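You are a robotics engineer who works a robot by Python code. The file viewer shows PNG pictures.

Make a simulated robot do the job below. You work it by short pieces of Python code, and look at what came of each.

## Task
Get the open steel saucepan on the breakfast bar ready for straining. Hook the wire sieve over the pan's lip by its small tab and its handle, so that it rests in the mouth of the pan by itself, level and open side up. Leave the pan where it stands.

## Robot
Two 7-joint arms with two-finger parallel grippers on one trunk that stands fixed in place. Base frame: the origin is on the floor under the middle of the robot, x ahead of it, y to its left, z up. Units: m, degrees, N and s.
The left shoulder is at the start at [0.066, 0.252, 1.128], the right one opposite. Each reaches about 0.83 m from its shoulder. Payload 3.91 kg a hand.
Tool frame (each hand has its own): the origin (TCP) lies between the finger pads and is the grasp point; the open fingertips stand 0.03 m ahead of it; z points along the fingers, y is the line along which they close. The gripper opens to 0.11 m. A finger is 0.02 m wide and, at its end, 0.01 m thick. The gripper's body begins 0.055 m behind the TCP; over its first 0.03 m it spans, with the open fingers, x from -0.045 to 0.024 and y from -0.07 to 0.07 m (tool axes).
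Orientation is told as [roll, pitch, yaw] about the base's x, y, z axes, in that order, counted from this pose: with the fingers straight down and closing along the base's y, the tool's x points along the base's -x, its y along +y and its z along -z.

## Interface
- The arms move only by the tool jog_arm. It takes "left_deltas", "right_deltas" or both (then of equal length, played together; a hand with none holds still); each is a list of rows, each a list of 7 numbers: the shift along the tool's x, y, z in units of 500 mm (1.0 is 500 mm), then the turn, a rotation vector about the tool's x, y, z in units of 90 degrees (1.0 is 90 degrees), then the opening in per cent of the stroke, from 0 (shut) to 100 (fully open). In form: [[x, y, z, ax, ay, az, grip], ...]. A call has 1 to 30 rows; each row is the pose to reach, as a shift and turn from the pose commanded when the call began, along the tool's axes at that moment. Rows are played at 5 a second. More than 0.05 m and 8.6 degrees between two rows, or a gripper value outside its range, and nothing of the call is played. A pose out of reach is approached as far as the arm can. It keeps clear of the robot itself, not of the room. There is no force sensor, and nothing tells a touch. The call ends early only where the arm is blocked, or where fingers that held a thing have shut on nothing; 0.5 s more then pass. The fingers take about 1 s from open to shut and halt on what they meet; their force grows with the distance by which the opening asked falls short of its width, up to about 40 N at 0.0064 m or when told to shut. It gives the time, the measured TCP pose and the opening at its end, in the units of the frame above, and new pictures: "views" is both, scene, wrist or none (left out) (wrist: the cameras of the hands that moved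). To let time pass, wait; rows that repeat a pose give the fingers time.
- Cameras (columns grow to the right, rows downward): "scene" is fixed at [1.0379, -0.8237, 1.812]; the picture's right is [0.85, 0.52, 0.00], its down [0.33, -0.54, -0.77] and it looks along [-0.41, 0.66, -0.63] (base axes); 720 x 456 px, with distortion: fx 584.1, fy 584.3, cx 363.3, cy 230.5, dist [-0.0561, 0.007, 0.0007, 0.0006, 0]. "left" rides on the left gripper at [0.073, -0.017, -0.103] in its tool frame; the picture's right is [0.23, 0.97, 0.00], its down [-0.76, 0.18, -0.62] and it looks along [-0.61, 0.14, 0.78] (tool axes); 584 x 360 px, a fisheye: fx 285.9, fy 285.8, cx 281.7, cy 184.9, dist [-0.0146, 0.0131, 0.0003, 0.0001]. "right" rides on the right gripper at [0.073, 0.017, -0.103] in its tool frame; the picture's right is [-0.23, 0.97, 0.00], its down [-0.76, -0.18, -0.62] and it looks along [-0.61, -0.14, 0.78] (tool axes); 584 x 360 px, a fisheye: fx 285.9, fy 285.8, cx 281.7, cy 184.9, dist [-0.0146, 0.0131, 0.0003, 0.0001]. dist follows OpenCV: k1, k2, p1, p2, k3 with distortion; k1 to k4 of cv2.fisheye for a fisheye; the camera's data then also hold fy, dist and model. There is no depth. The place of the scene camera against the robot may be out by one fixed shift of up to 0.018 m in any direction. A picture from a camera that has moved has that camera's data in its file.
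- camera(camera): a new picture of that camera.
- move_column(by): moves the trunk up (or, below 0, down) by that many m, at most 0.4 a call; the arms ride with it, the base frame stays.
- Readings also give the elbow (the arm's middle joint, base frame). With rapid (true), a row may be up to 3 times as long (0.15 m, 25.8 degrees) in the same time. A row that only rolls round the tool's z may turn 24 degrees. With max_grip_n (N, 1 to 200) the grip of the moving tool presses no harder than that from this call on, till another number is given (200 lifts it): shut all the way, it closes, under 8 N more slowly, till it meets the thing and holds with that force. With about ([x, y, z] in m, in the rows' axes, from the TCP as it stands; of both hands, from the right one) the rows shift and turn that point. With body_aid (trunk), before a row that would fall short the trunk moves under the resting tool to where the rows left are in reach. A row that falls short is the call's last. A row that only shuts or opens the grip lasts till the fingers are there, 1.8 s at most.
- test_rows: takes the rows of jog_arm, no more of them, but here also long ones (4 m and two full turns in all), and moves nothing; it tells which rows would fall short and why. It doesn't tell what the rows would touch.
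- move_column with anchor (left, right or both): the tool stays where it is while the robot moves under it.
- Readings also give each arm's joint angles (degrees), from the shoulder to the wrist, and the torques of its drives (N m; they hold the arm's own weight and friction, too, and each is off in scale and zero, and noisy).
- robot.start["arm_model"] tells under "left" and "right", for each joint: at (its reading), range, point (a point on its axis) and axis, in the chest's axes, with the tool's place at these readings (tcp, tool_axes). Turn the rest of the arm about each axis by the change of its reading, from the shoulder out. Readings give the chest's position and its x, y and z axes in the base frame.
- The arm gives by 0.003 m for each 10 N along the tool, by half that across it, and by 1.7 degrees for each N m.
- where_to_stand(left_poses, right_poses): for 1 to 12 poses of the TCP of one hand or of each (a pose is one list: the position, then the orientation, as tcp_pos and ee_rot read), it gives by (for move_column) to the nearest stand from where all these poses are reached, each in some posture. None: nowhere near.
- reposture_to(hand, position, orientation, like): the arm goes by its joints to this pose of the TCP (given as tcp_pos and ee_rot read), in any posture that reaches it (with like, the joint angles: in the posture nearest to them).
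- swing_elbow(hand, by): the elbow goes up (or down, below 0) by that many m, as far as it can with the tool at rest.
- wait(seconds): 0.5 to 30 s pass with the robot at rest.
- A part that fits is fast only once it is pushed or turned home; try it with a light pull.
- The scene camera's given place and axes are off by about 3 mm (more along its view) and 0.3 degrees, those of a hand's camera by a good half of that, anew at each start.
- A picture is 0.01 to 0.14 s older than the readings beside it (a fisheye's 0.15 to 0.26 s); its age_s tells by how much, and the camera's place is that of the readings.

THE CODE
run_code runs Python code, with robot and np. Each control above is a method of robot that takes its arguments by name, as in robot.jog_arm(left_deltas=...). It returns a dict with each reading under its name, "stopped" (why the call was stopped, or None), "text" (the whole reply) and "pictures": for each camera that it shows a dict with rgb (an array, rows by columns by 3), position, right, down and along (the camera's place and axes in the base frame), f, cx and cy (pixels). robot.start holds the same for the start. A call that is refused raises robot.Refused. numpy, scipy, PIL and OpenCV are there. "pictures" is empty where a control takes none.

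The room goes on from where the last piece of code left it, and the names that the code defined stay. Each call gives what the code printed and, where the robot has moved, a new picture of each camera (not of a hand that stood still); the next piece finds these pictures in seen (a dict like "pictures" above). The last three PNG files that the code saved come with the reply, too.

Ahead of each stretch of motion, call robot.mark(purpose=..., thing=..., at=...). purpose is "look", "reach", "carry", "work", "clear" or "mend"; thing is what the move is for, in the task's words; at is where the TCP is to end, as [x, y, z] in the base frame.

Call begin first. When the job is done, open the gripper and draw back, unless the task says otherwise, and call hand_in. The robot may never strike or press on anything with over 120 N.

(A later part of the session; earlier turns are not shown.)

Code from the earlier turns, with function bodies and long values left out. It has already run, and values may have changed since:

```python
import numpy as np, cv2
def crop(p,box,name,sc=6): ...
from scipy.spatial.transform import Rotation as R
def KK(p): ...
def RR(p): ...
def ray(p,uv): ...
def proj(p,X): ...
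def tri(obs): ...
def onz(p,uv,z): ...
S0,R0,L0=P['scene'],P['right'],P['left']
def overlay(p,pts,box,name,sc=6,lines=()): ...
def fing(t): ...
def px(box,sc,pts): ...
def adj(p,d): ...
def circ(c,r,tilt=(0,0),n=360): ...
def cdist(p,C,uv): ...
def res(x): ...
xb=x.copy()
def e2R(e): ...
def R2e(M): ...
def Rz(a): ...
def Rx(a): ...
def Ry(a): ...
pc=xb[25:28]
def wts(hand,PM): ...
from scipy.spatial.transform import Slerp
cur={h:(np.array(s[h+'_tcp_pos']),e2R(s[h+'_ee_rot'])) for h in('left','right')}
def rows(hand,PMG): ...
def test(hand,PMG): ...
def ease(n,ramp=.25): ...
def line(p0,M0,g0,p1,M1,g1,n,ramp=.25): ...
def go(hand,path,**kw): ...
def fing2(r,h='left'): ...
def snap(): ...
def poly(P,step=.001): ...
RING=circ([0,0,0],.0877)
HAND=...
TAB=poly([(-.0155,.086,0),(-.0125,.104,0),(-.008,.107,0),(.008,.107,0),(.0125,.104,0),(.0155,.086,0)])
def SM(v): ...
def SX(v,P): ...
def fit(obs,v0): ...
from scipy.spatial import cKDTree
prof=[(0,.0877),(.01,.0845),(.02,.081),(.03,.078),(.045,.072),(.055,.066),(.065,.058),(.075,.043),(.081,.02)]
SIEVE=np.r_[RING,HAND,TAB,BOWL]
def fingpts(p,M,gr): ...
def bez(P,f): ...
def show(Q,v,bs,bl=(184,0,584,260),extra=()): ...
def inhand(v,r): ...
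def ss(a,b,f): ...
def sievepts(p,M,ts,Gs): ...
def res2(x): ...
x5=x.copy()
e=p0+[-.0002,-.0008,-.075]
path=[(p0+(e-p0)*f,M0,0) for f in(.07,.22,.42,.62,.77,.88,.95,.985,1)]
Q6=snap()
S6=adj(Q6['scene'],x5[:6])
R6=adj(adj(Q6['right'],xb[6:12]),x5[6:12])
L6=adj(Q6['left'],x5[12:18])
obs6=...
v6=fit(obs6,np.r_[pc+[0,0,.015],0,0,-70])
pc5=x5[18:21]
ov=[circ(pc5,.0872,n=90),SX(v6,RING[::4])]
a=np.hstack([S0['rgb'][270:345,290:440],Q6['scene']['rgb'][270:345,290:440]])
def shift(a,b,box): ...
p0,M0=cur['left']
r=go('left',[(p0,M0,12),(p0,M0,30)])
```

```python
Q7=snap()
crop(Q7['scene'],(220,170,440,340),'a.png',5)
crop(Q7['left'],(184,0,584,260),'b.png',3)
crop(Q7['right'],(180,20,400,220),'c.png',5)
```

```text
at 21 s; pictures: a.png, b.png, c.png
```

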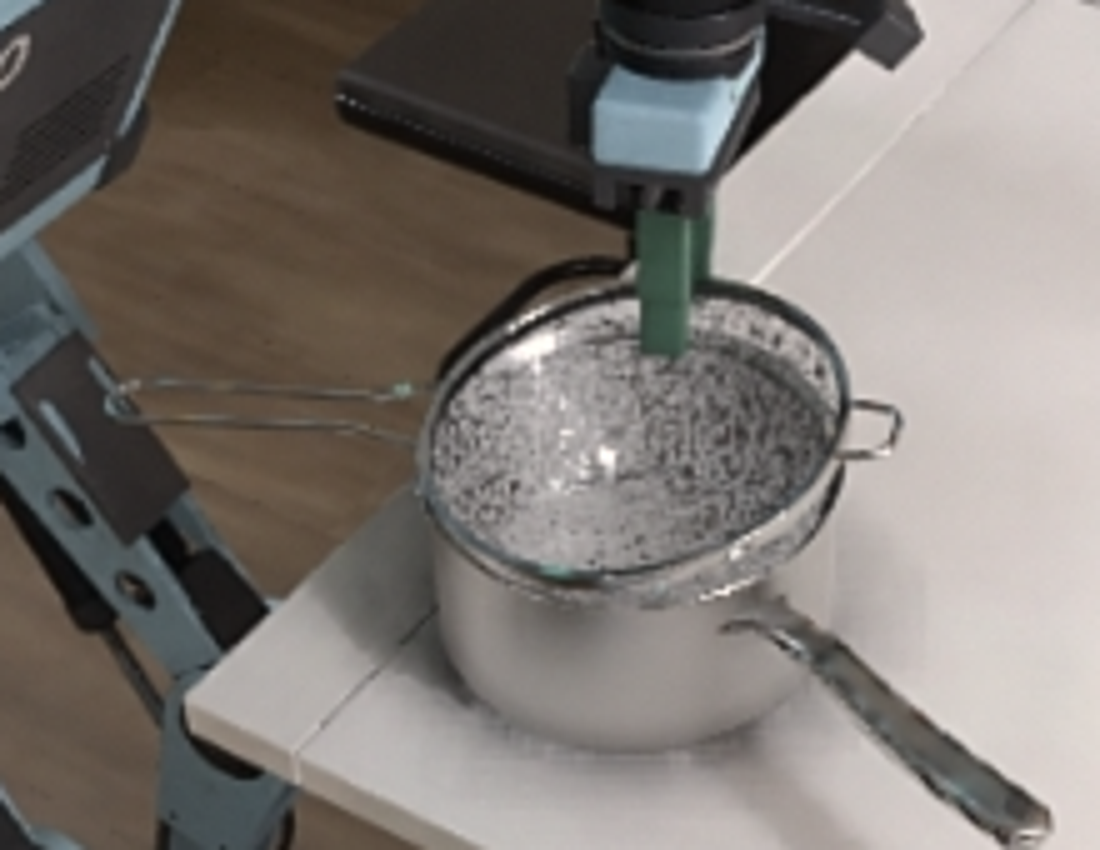

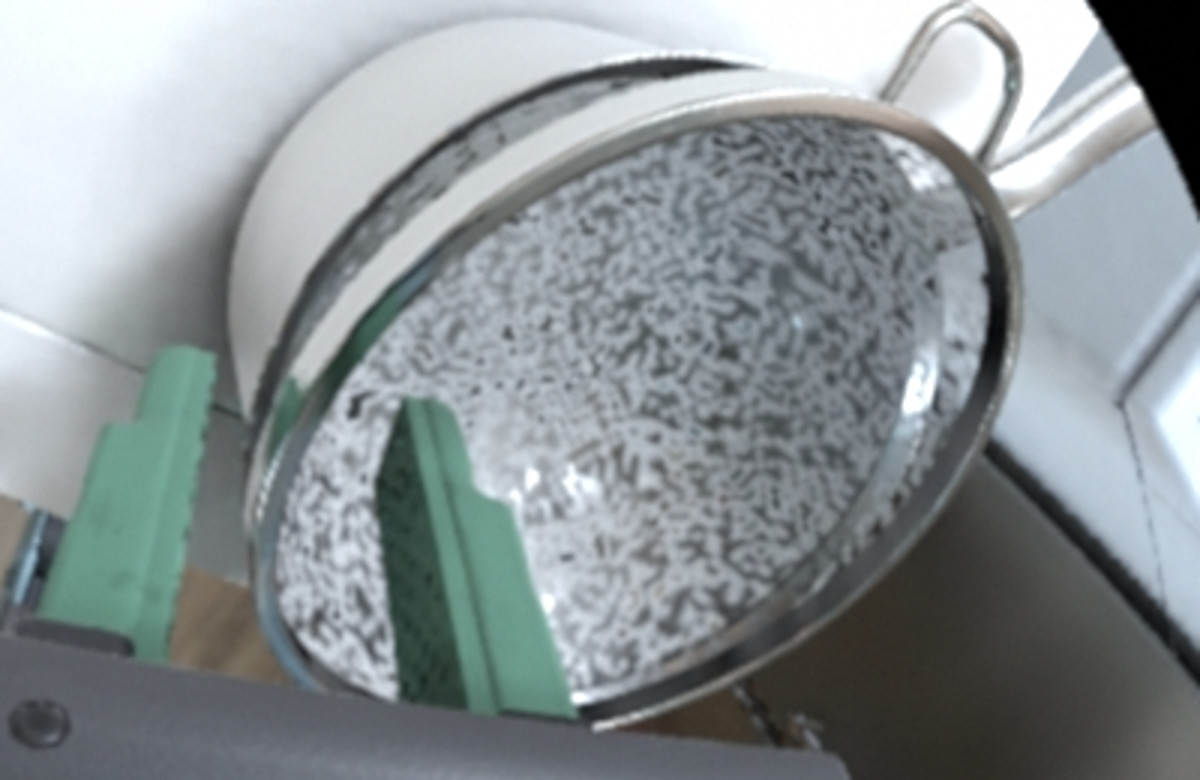

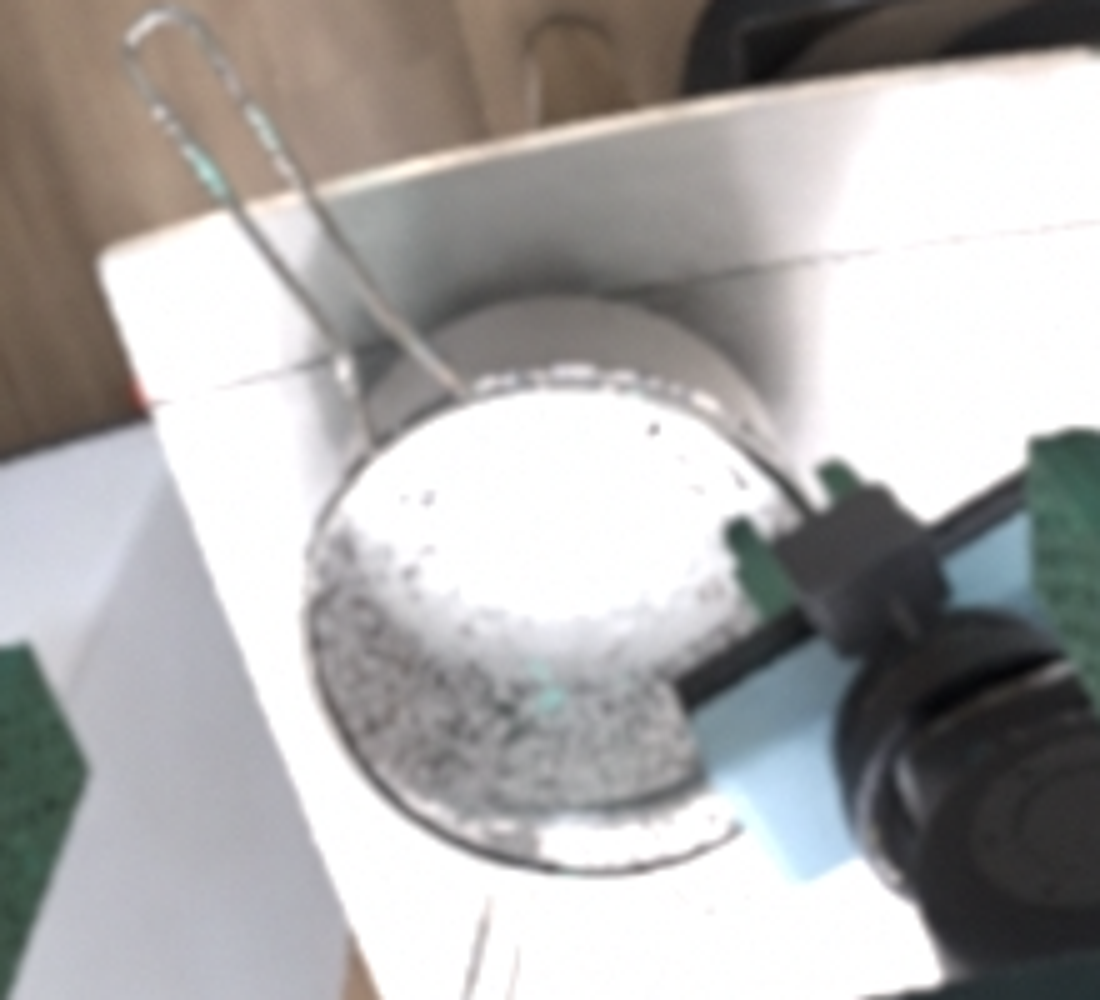

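```python
def cams(Q): return adj(Q['scene'],x5[:6]),adj(adj(Q['right'],xb[6:12]),x5[6:12]),Q['left']
S7,R7,L7=cams(Q7)
obs7=[(S7,RING,px((220,170),5,[(423,470),(435,410),(480,352),(550,308),(620,286),(740,288),(805,325),(842,385),(835,455),(790,512),(710,555),(620,575),(520,566),(450,526)]),.6),
(S7,HAND,px((220,170),5,[(402,389),(303,388),(180,384),(110,400),(180,418),(310,426),(390,436)]),.6),
(S7,TAB,px((220,170),5,[(870,405),(897,430),(862,455)]),.7),
(R7,RING,px((180,20),5,[(560,386),(660,400),(740,440),(795,500),(700,852),(590,872),(480,855),(400,806),(335,720),(311,620),(335,500),(410,422)]),.8),
(R7,HAND,px((180,20),5,[(425,355),(325,220),(230,80),(165,12),(160,118),(245,220),(320,325),(358,410)]),.8),
(L7,RING,px((184,0),3,[(285,660),(262,560),(300,435),(380,320),(480,222),(600,150),(720,108),(830,100),(920,128),(990,195),(1017,290),(995,410),(935,515),(850,600),(760,662),(660,712)]),2),
(L7,TAB,px((184,0),3,[(912,58),(990,25),(1005,120)]),1.5)]
v7=fit(obs7,np.r_[pc+[0,0,.015],5,0,-70]);print(v7[:3]-pc5)
print(SX(v7,[(0,-.0877,0),(0,.0877,0),(-.0877,0,0),(.0877,0,0),(0,-.234,0),(0,0,-.081)])-pc5)
for d,r_ in prof:
    X=SX(v7,[(0,-r_,-d),(0,r_,-d),(-r_,0,-d),(r_,0,-d)])-pc5
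    print(d,np.linalg.norm(X[:,:2],axis=1),X[:,2])
overlay(L7,[circ(pc5,.0872,n=90),SX(v7,RING[::4])],(184,0,584,260),'a.png',3)
overlay(S7,[circ(pc5,.0872,n=90),SX(v7,RING[::4]),SX(v7,HAND[::4])],(220,170,440,340),'b.png',5)
```

```text
fit [  0.5212  -0.0886   1.0225   8.4411   4.0107 -71.3368] sd [0.0003 0.0003 0.0003 0.1768 0.2993 0.1546] rms 1.348426786049357
[ 0.0008 -0.0016  0.0207]
[[-0.0814 -0.0293  0.0079]
 [ 0.083   0.0262  0.0336]
 [-0.028   0.081   0.0268]
 [ 0.0297 -0.0842  0.0147]
 [-0.2185 -0.0756 -0.0136]
 [ 0.0103  0.0076 -0.0592]]
0 [0.0865 0.0871 0.0857 0.0892] [0.0079 0.0336 0.0268 0.0147]
0.01 [0.0818 0.0853 0.0833 0.0854] [-0.0015  0.0233  0.0167  0.005 ]
0.02 [0.0769 0.0833 0.0805 0.0812] [-0.0109  0.0129  0.0066 -0.0046]
0.03 [0.0725 0.0818 0.0783 0.0776] [-0.0203  0.0026 -0.0035 -0.0143]
0.045 [0.0644 0.0781 0.0735 0.0708] [-0.0342 -0.0131 -0.0187 -0.0287]
0.055 [0.057  0.0737 0.0684 0.0644] [-0.0432 -0.0239 -0.029  -0.0381]
0.065 [0.0477 0.0672 0.0614 0.056 ] [-0.0519 -0.0349 -0.0394 -0.0474]
0.075 [0.0315 0.0539 0.0476 0.0411] [-0.0596 -0.047  -0.0503 -0.0563]
0.081 [0.0086 0.0322 0.0267 0.0202] [-0.0621 -0.0563 -0.0578 -0.0606]
at 21 s; pictures: a.png, b.png
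```

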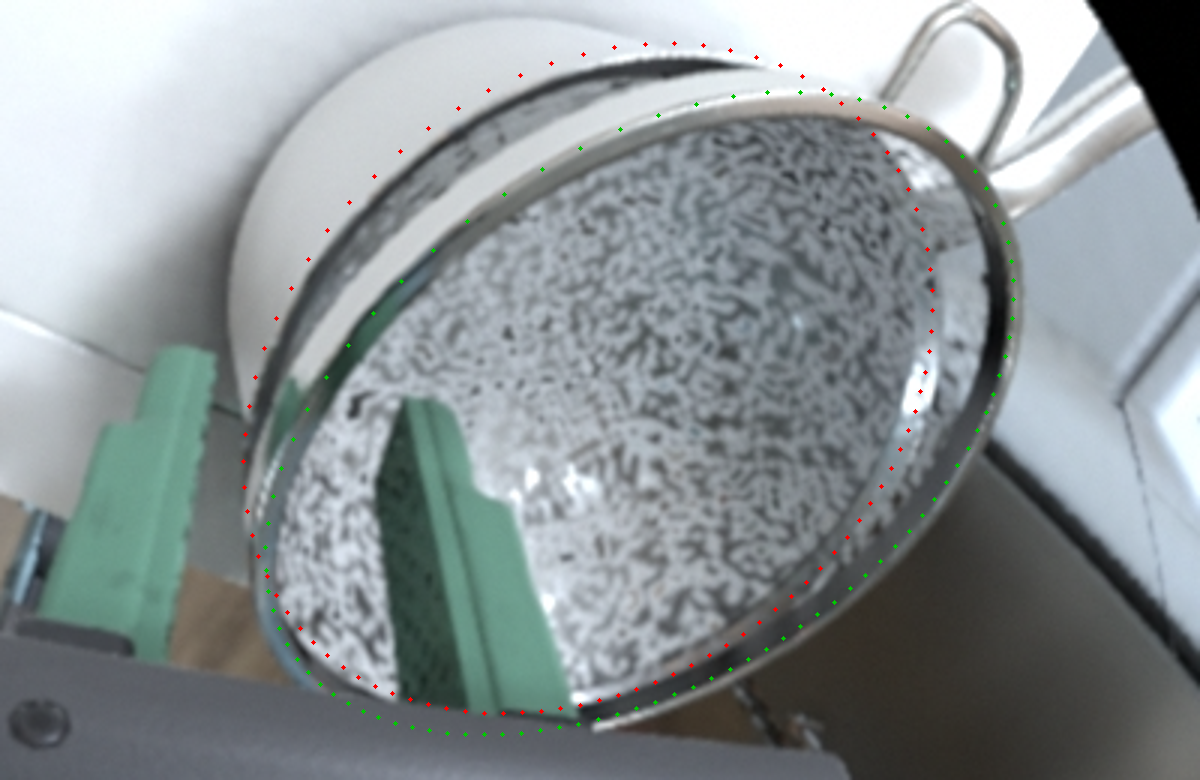

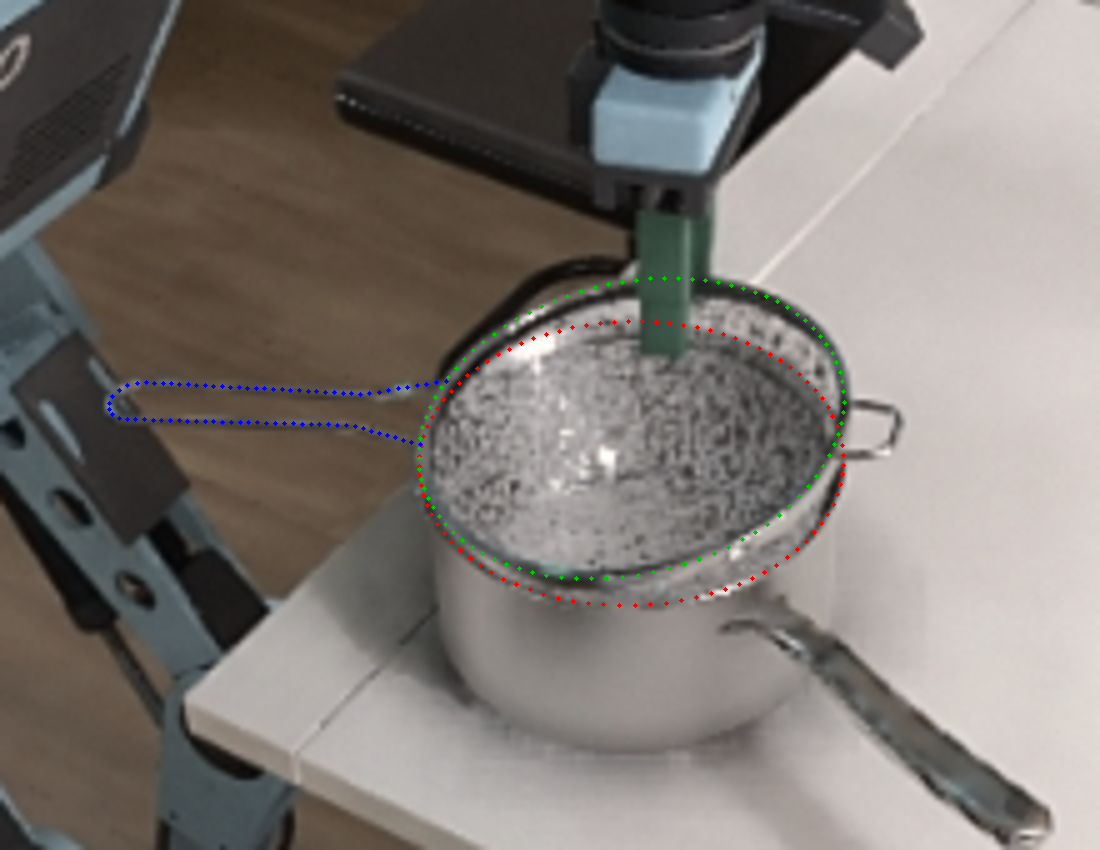

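```python
X=SX(v7,RING);hi=X[np.argmax(X[:,2])];print(hi)
p0,M0=cur['left'];Mv=e2R([0,0,-160.5]);sl=Slerp([0,1],R.from_matrix([M0,Mv]))
top=np.r_[hi[:2],hi[2]+.03+.006];end=np.r_[hi[:2],v7[2]+.03]
CP=[p0,p0+[0,.004,.06],top+[-.01,.002,.035],top]
path=[(bez(CP,f),sl(min(1,f)).as_matrix(),30*(1-ss(.3,.8,f))) for f in ease(9,.3)]
kd=cKDTree(SX(v7,SIEVE));print([round(float(kd.query(fingpts(*a))[0].min()),3) for a in path])
path+=[(top+(end-top)*f,Mv,0) for f in(.25,.5,.7,.88,1)]
t_=test('left',path);print(t_)
if 'every row' in t_:
    robot.mark(purpose='mend',thing='high side of the rim of the wire sieve',at=[float(v) for v in end])
    r=go('left',path);r8=r;Q8=snap()
    crop(Q8['scene'],(220,170,440,340),'a.png',5)
    crop(Q8['right'],(180,20,400,220),'c.png',5)
```

```text
[ 0.5835 -0.0285  1.0367]
[0.015, 0.012, 0.015, 0.023, 0.027, 0.024, 0.017, 0.009, 0.006]
every row is in reach
clock: 24.4
left_tcp_pos: [0.583, -0.0288, 1.0514]
left_ee_rot: [0.1, 0.0, -160.7]
left_gripper_width: 0.0002
left_joint angles: [131.0, -2.6, -92.4, 52.8, 102.6, -95.7, -104.9]
left_joint torques: [20.18, 4.13, 5.81, -1.34, -0.14, -0.06, 0.05]
left_elbow: [0.3904, 0.2068, 1.2035]
right_tcp_pos: [0.3593, -0.0689, 1.3002]
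right_ee_rot: [0.1, 0.0, 0.0]
right_gripper_width: 0.11
right_joint angles: [157.4, 19.2, -74.5, 88.3, -49.0, 115.2, -95.9]
right_joint torques: [8.72, 1.52, 4.21, -5.14, 0.04, 0.05, -0.03]
right_elbow: [0.3089, -0.3348, 1.3404]
left joints allow a turn about the tool's z of: [60.0, -280.0]
trunk travel left (down, up): [-0.392, 0.122]
chest position: [0.0473, 0.0013, 1.138]
chest axes: [[0.8869, 0.0, -0.4619], [0.0, 1.0, 0.0], [0.4619, 0.0, 0.8869]]
aim [ 0.5835 -0.0285  1.0525] [   0.     0.  -160.5]
at 24 s; pictures: scene, left, a.png, c.png
```

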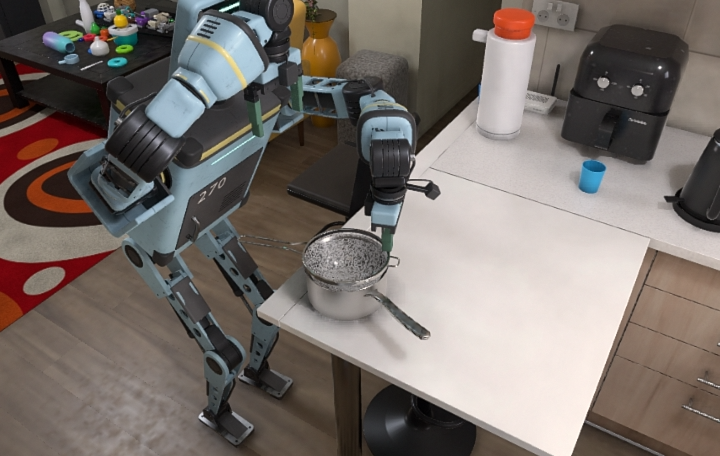

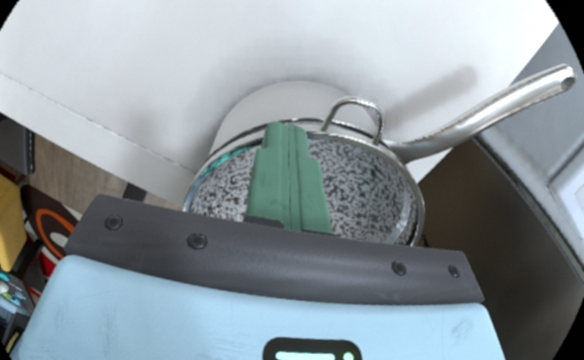

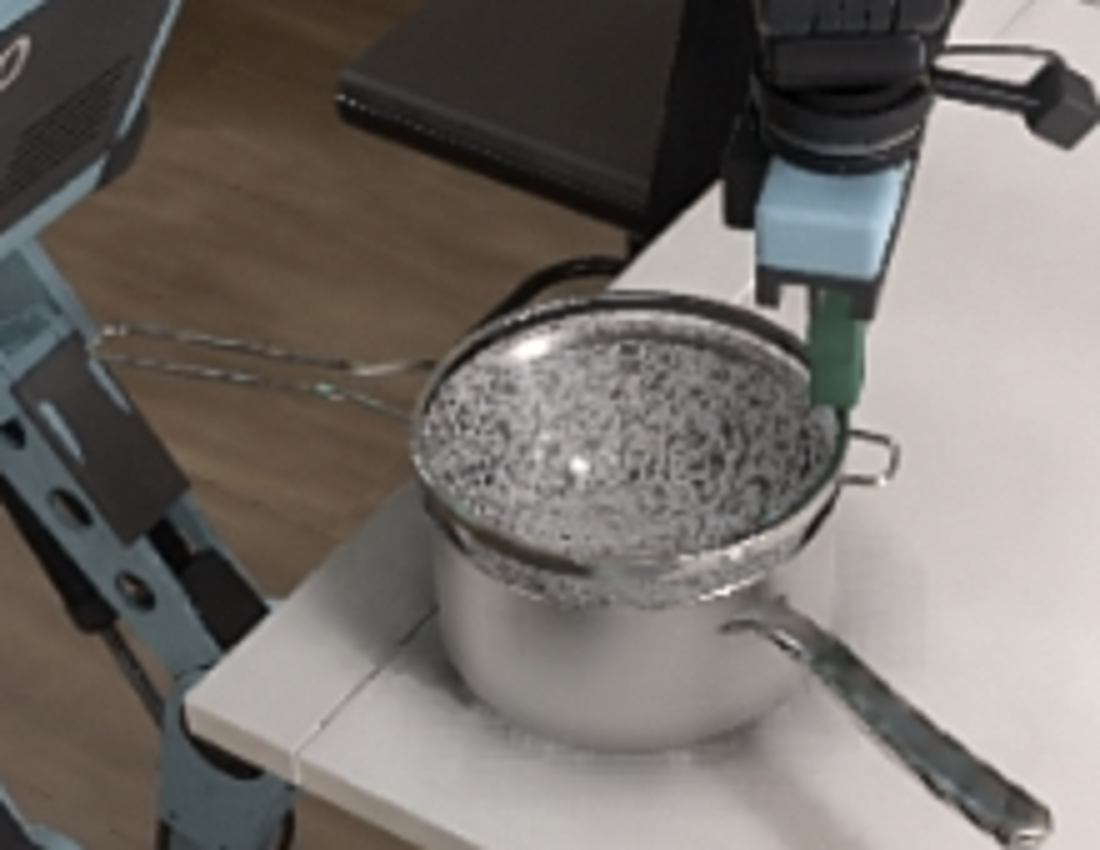

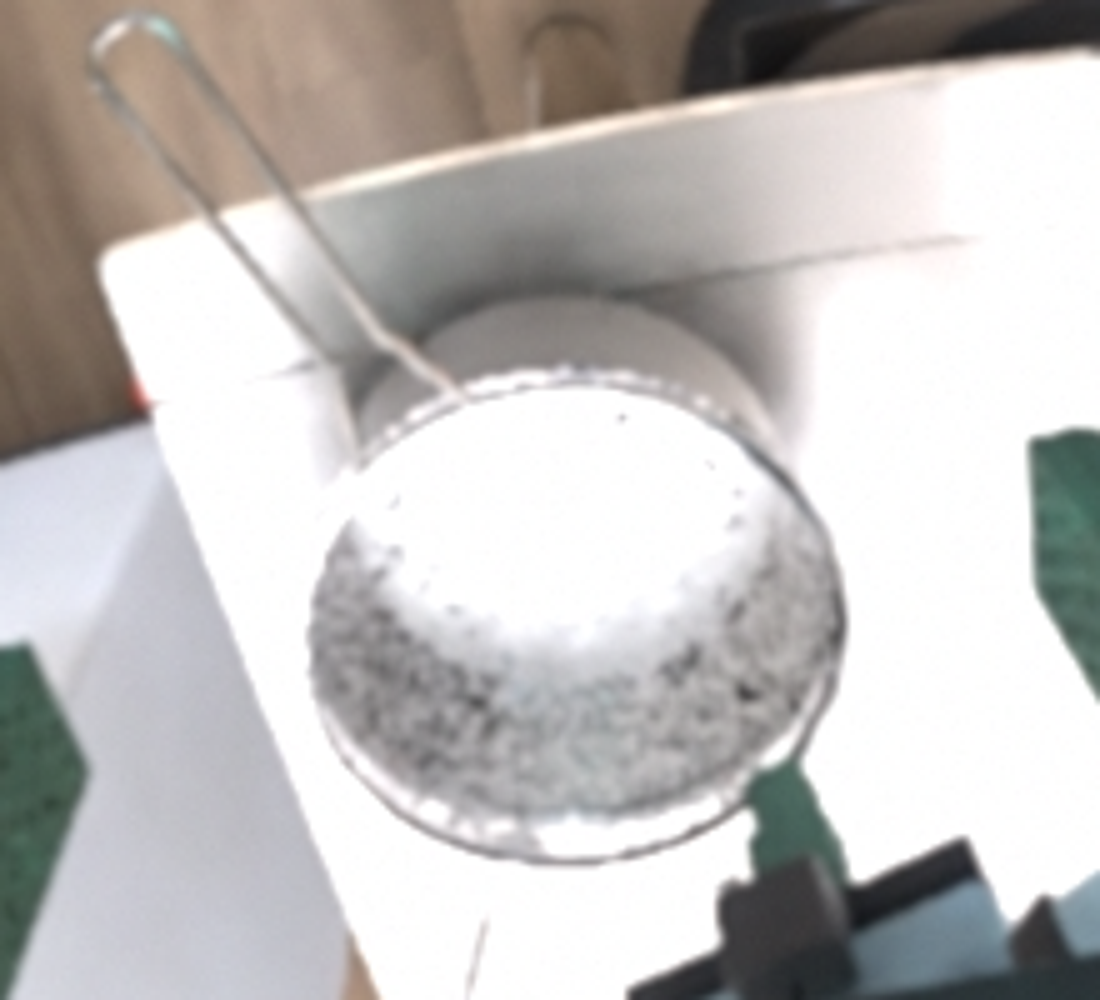

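```python
S8,R8,L8=cams(Q8)
obs8=[(S8,RING,px((220,170),5,[(416,440),(428,390),(472,340),(540,308),(610,295),(740,309),(800,346),(842,420),(833,472),(785,524),(710,555),(620,565),(520,546),(448,503)]),.6),
(S8,HAND,px((220,170),5,[(390,369),(303,357),(160,336),(97,345),(150,366),(325,391),(380,406)]),.6),
(S8,TAB,px((220,170),5,[(868,434),(894,457),(862,481)]),.7),
(R8,RING,px((180,20),5,[(560,382),(660,394),(740,435),(815,520),(843,630),(820,725),(690,838),(570,861),(440,830),(355,760),(312,640)]),.8),
(R8,HAND,px((180,20),5,[(425,368),(300,212),(205,88),(135,17),(130,120),(210,215),(300,330)]),.8)]
v8=fit(obs8,v6);print(v8[:3]-pc5)
print(SX(v8,[(0,-.0877,0),(0,.0877,0),(-.0877,0,0),(.0877,0,0),(0,-.234,0),(0,0,-.081)])-pc5)
print('pan handle shift px',shift(S0['rgb'],Q8['scene']['rgb'],(395,305,440,345)))
overlay(L8,[circ(pc5,.0872,n=90),SX(v8,RING[::4]),SX(v8,TAB[::3])],(160,60,460,260),'a.png',4)
crop(L8,(160,60,460,260),'b.png',4)
```

```text
fit [  0.5203  -0.0855   1.0188  -0.1889  -2.0515 -70.3237] sd [0.0004 0.0004 0.0005 0.2206 0.4022 0.1897] rms 0.9517458007857899
[-0.      0.0015  0.0171]
[[-0.0826 -0.028   0.0174]
 [ 0.0825  0.031   0.0168]
 [-0.0296  0.084   0.014 ]
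 [ 0.0295 -0.081   0.0202]
 [-0.2204 -0.0773  0.0179]
 [ 0.0007 -0.0013 -0.0638]]
pan handle shift px [-0.0617 -0.0448]
at 24 s; pictures: a.png, b.png
```

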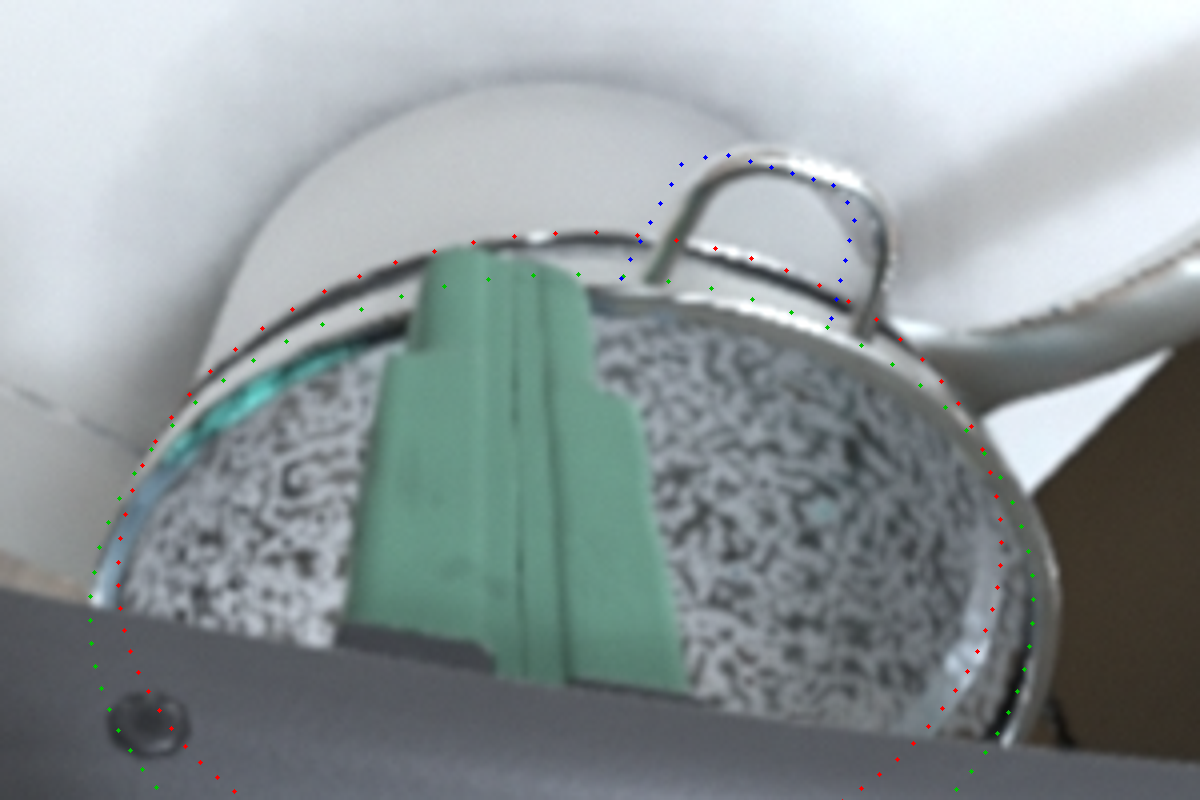

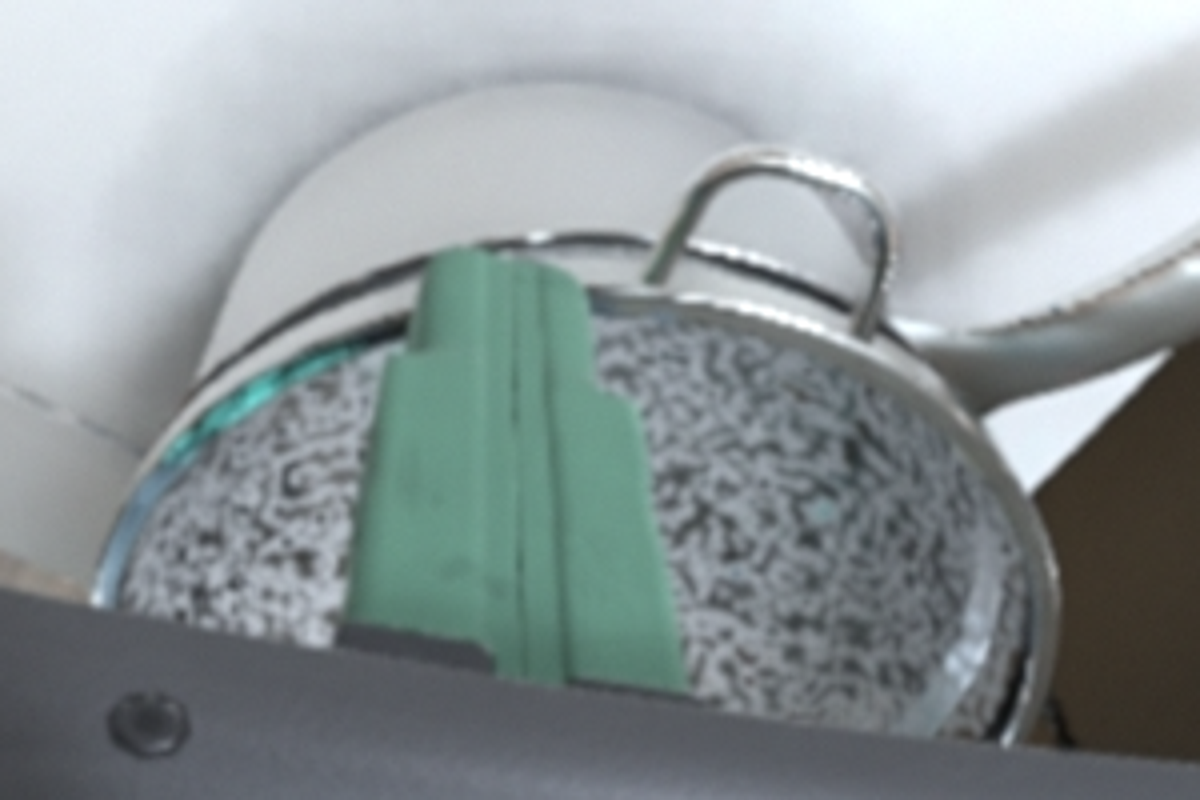

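```python
p0,M0=cur['left'];e=p0+[0,0,.022]
robot.mark(purpose='clear',thing='wire sieve',at=[float(v) for v in e])
r=go('left',[(p0+[0,0,dz],M0,0) for dz in(.0015,.0035,.006,.010,.016,.022)]);r9=r
```

```text
clock: 26.0
left_tcp_pos: [0.5844, -0.0279, 1.0741]
left_ee_rot: [0.1, 0.0, -160.6]
left_gripper_width: 0.0002
left_joint angles: [132.7, -3.4, -91.0, 50.5, 103.0, -98.0, -105.9]
left_joint torques: [21.78, 3.84, 6.34, -1.87, -0.12, 0.02, 0.1]
left_elbow: [0.3839, 0.2037, 1.2135]
right_tcp_pos: [0.3592, -0.0688, 1.3003]
right_ee_rot: [0.1, 0.0, 0.0]
right_gripper_width: 0.11
right_joint angles: [157.4, 19.2, -74.5, 88.3, -49.0, 115.2, -95.9]
right_joint torques: [8.17, 1.65, 4.03, -5.16, 0.06, 0.06, -0.05]
right_elbow: [0.3089, -0.3348, 1.3404]
left joints allow a turn about the tool's z of: [60.0, -280.0]
trunk travel left (down, up): [-0.392, 0.122]
chest position: [0.0473, 0.0013, 1.138]
chest axes: [[0.8869, 0.0, -0.4619], [0.0, 1.0, 0.0], [0.4619, 0.0, 0.8869]]
aim [ 0.5835 -0.0285  1.0745] [   0.     0.  -160.5]
at 26 s; pictures: scene, left
```

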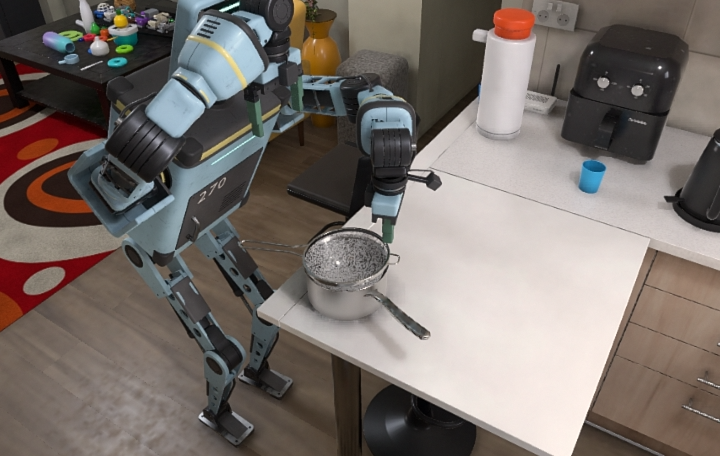

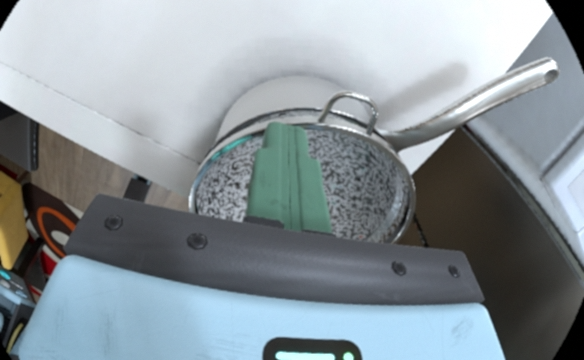

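```python
Q9=snap()
crop(Q9['scene'],(220,170,440,340),'a.png',5)
crop(Q9['left'],(160,30,460,230),'b.png',4)
crop(Q9['right'],(180,20,400,220),'c.png',5)
```

```text
at 26 s; pictures: a.png, b.png, c.png
```

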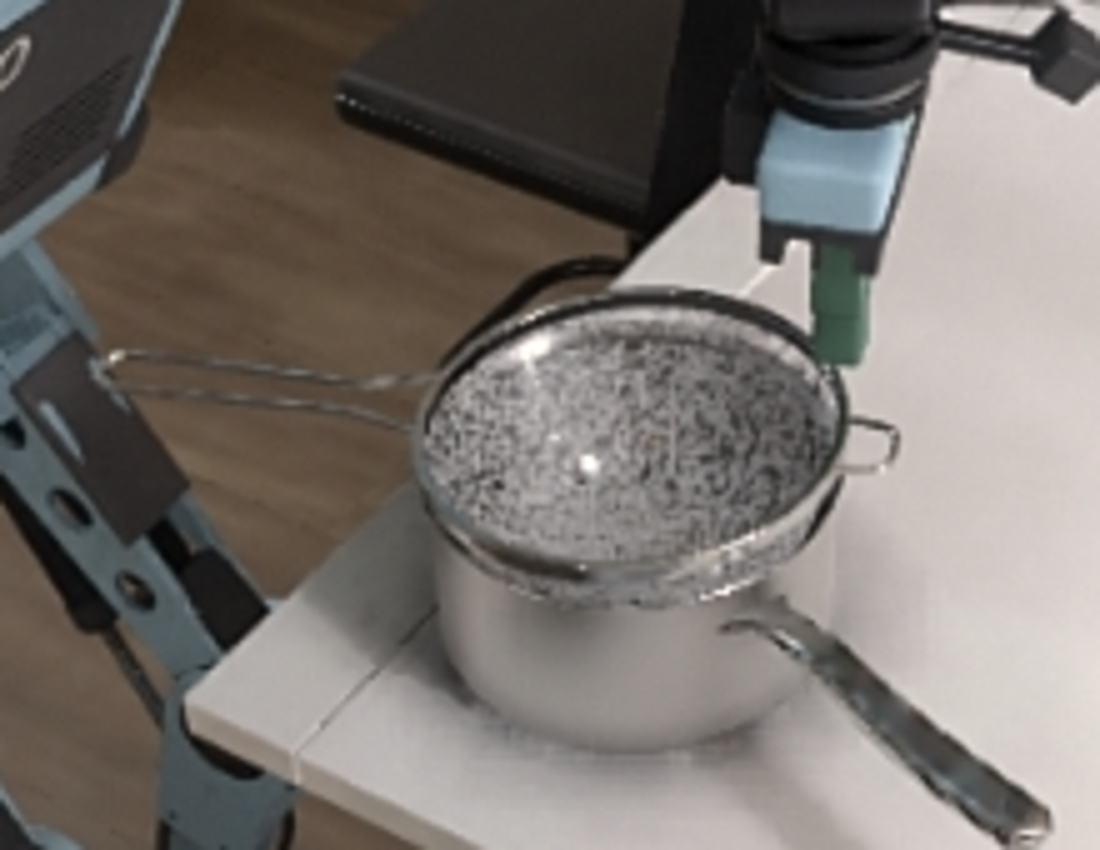

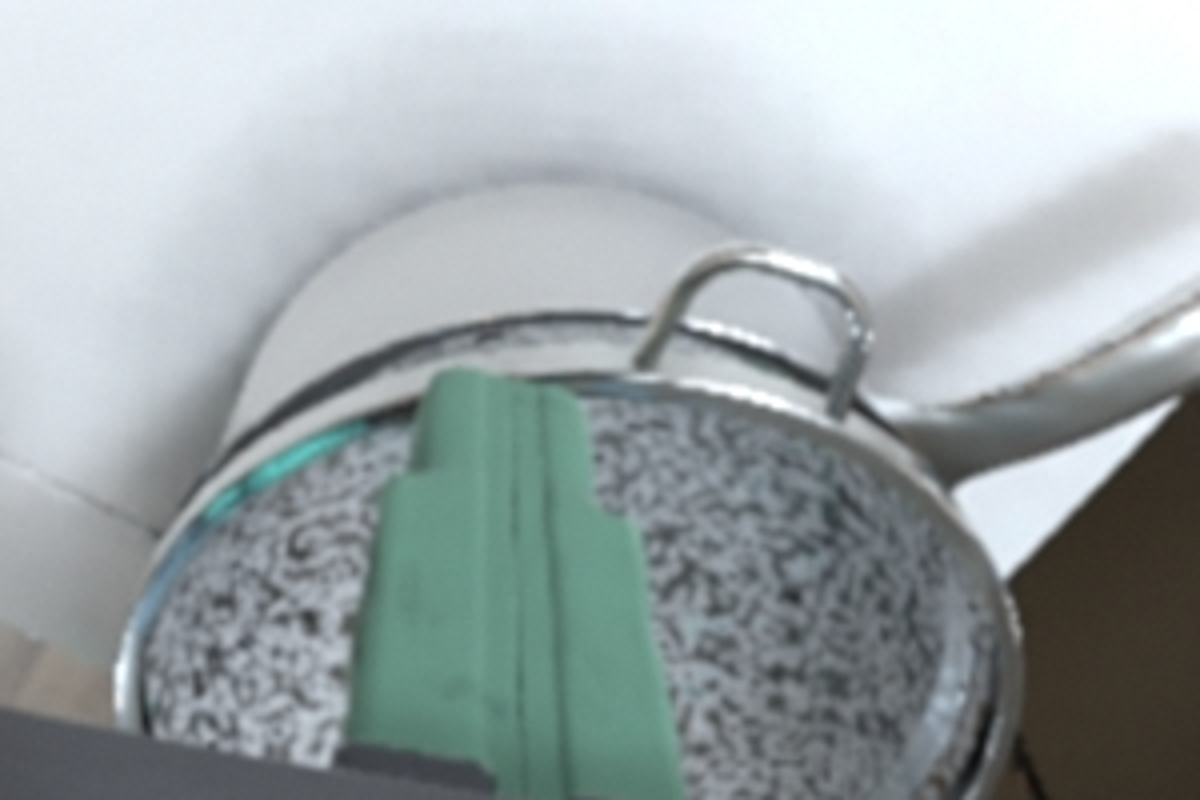

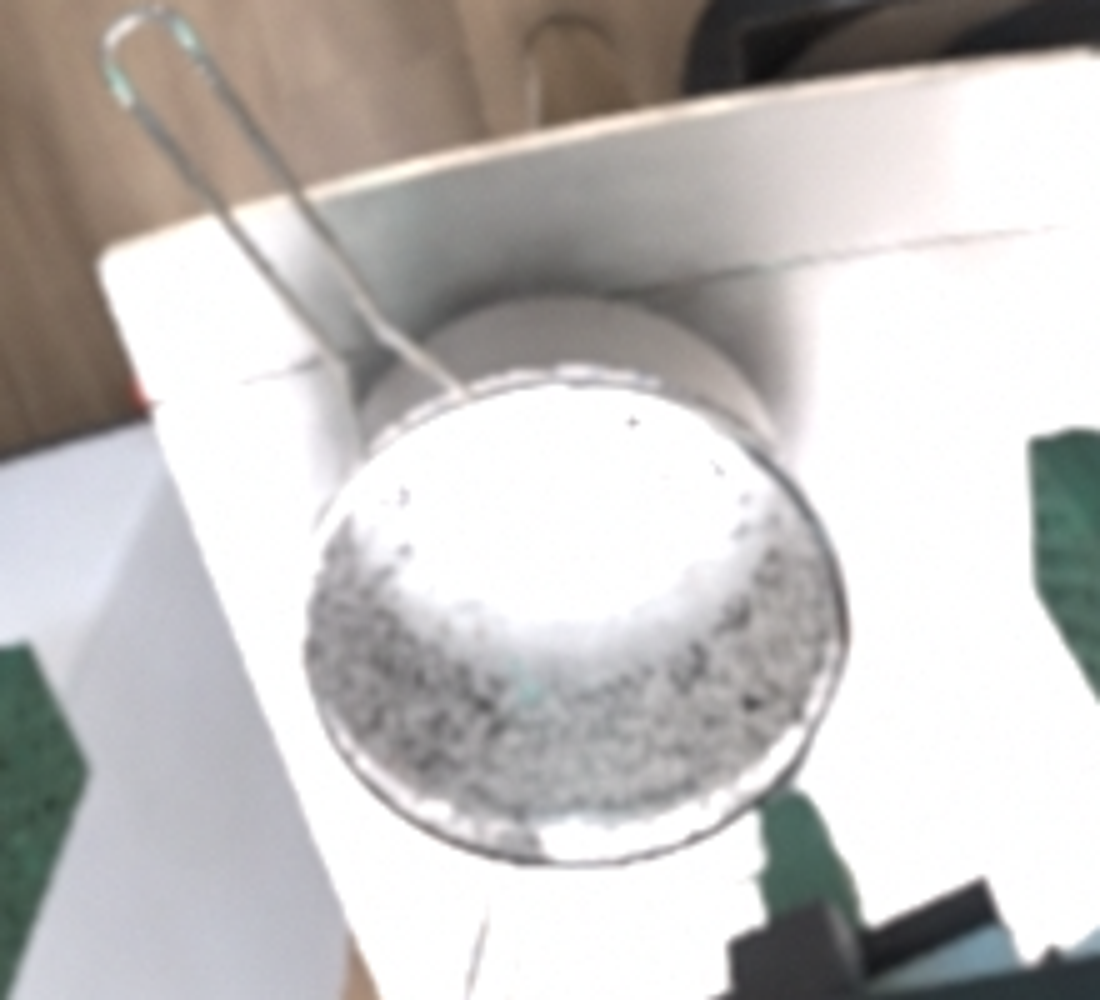

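```python
S9,R9,L9=cams(Q9)
obs9=[(S9,RING,px((220,170),5,[(418,450),(430,395),(474,343),(542,308),(615,291),(740,302),(803,340),(842,410),(834,466),(787,520),(710,555),(620,568),(520,553),(448,511)]),.6),
(S9,HAND,px((220,170),5,[(385,381),(303,373),(170,358),(103,372),(170,393),(320,406),(385,420)]),.6),
(S9,TAB,px((220,170),5,[(868,423),(895,446),(862,470)]),.7),
(R9,RING,px((180,20),5,[(560,382),(660,395),(740,436),(815,522),(846,630),(824,728),(690,842),(575,864),(440,832),(355,765),(309,640)]),.8),
(R9,HAND,px((180,20),5,[(425,365),(312,212),(220,88),(148,10),(142,120),(220,215),(312,335)]),.8),
(L9,RING,px((160,30),4,[(125,690),(150,590),(215,500),(300,440),(400,403),(600,377),(720,390),(820,422),(920,480),(990,560),(1015,650),(1000,760)]),2.5),
(L9,TAB,px((160,30),4,[(665,320),(790,265),(850,370)]),2.5)]
v9=fit(obs9,v8);print(v9[:3]-pc5)
print(SX(v9,[(0,-.0877,0),(0,.0877,0),(-.0877,0,0),(.0877,0,0),(0,-.234,0),(0,0,-.081)])-pc5)
r=robot.wait(seconds=4);Q10=snap()
print('handle shift scene',shift(Q9['scene']['rgb'],Q10['scene']['rgb'],(262,236,300,258)),'tab left',shift(Q9['left']['rgb'],Q10['left']['rgb'],(322,84,385,108)))
crop(Q10['scene'],(220,170,440,340),'a.png',5)
crop(Q10['left'],(160,30,460,230),'b.png',4)
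```

```text
fit [  0.5205  -0.0873   1.0202   3.5367   0.036  -70.8051] sd [0.0003 0.0003 0.0004 0.2098 0.3952 0.1613] rms 0.9851056091038588
[ 0.0002 -0.0002  0.0184]
[[-0.0825 -0.029   0.013 ]
 [ 0.0828  0.0285  0.0239]
 [-0.0287  0.0826  0.0185]
 [ 0.029  -0.0831  0.0184]
 [-0.2204 -0.077   0.004 ]
 [ 0.0049  0.0015 -0.0624]]
handle shift scene [-0.0331  0.0105] tab left [-0.2562 -2.1807]
at 30 s; pictures: scene, a.png, b.png
```

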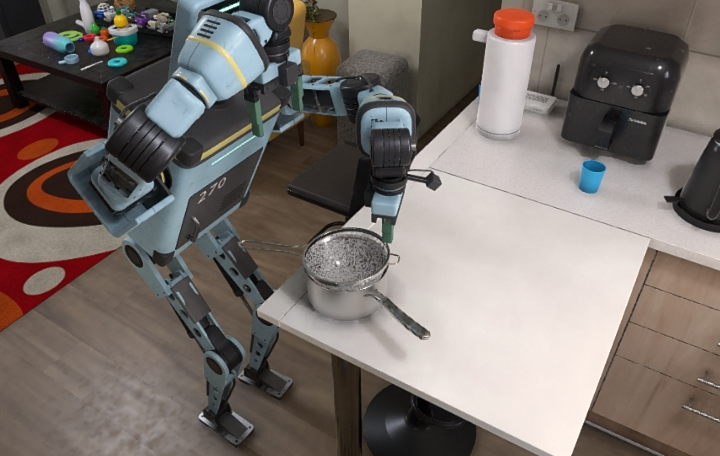

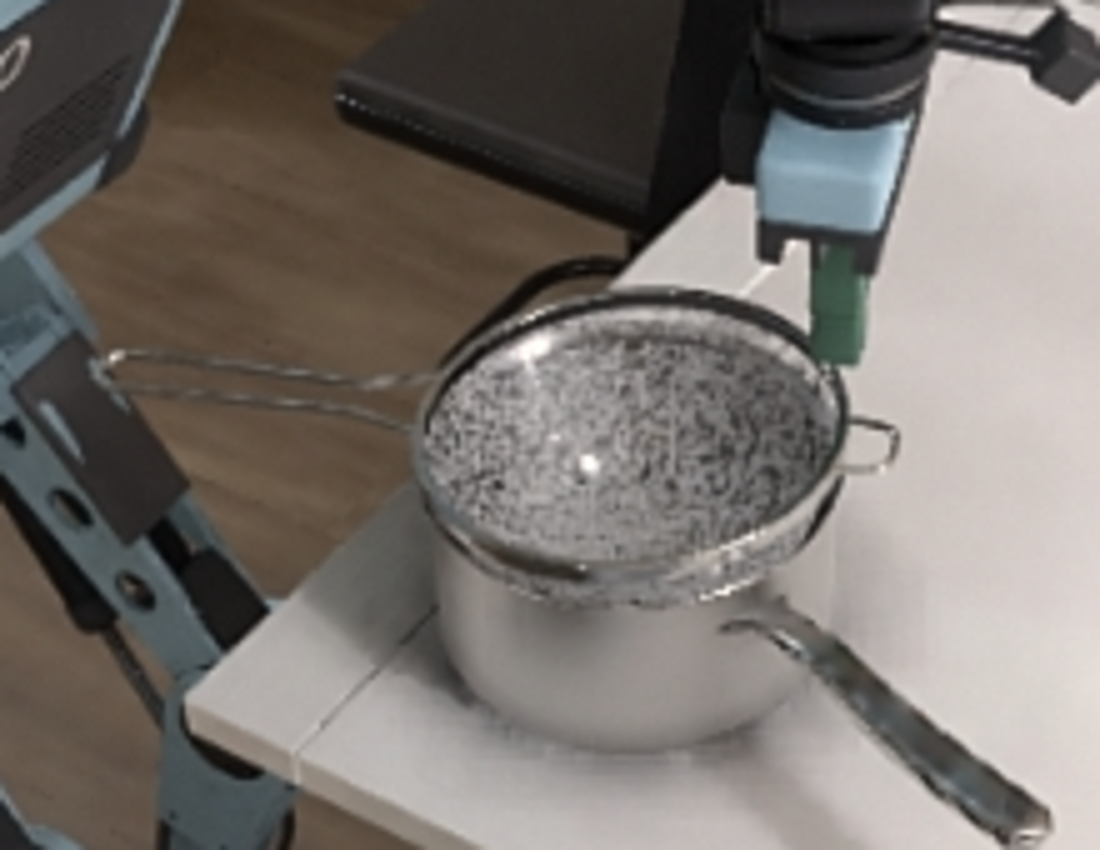

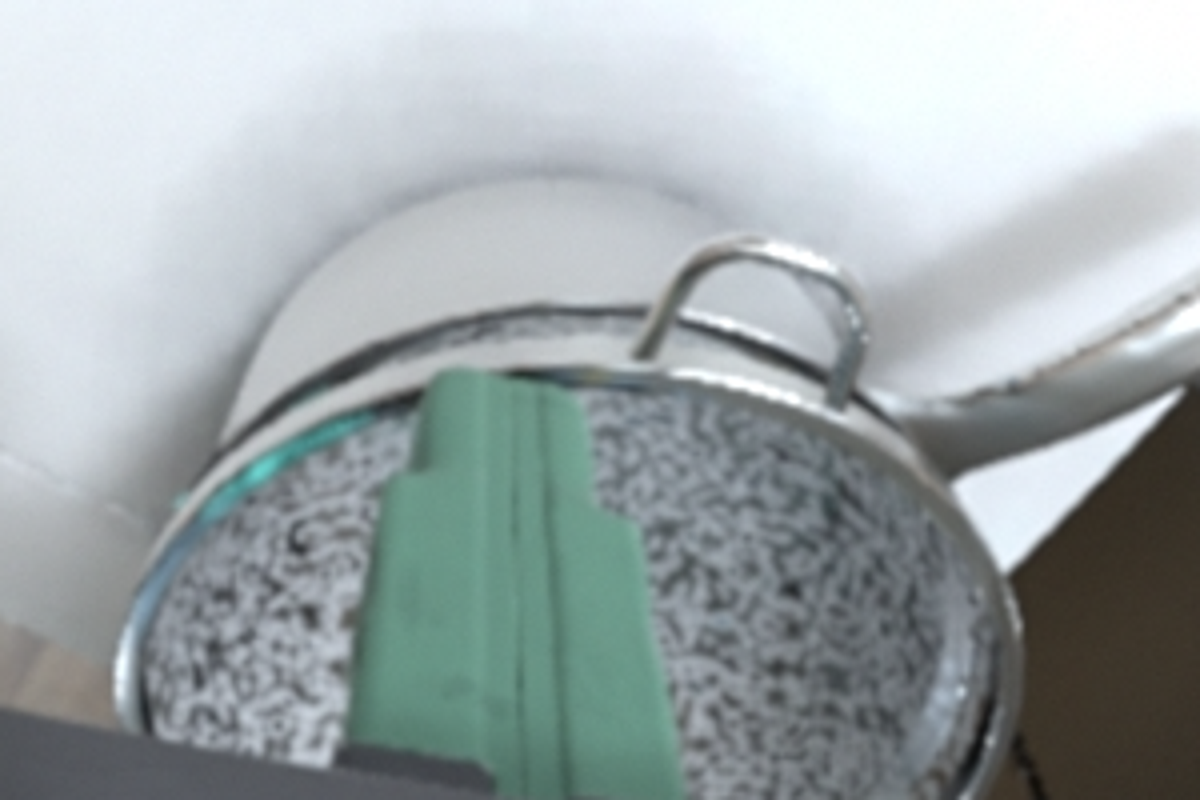

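```python
p0,M0=cur['left'];xy=v9[:2]+.0877*np.array([np.cos(np.radians(37)),np.sin(np.radians(37))])
robot.mark(purpose='work',thing='rim of the wire sieve beside its tab',at=[float(xy[0]),float(xy[1]),1.047])
path=[(np.r_[(p0[:2]+xy)/2,1.070],M0,0)]+[(np.r_[xy,z],M0,0) for z in(1.063,1.057,1.052,1.049,1.047)]
r=go('left',path);Q11=snap()
crop(Q11['scene'],(220,170,440,340),'a.png',5)
crop(Q11['left'],(160,30,460,230),'b.png',4)
```

```text
clock: 31.6
left_tcp_pos: [0.5913, -0.0351, 1.0458]
left_ee_rot: [0.2, -0.1, -160.7]
left_gripper_width: 0.0002
left_joint angles: [129.8, -4.9, -91.6, 48.2, 101.1, -96.0, -107.1]
left_joint torques: [19.79, 3.68, 5.02, -1.65, -0.47, 0.04, 0.05]
left_elbow: [0.3864, 0.1938, 1.1979]
right_tcp_pos: [0.3589, -0.069, 1.3003]
right_ee_rot: [0.1, 0.0, 0.0]
right_gripper_width: 0.11
right_joint angles: [157.4, 19.2, -74.5, 88.3, -49.0, 115.2, -95.9]
right_joint torques: [8.86, 1.64, 3.84, -5.09, 0.01, 0.06, -0.1]
right_elbow: [0.3089, -0.3348, 1.3404]
left joints allow a turn about the tool's z of: [60.0, -280.0]
trunk travel left (down, up): [-0.392, 0.122]
chest position: [0.047, 0.0012, 1.138]
chest axes: [[0.8871, 0.0, -0.4616], [0.0, 1.0, 0.0001], [0.4616, -0.0001, 0.8871]]
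aim [ 0.5906 -0.0345  1.047 ] [   0.     0.  -160.5]
at 32 s; pictures: scene, left, a.png, b.png
```

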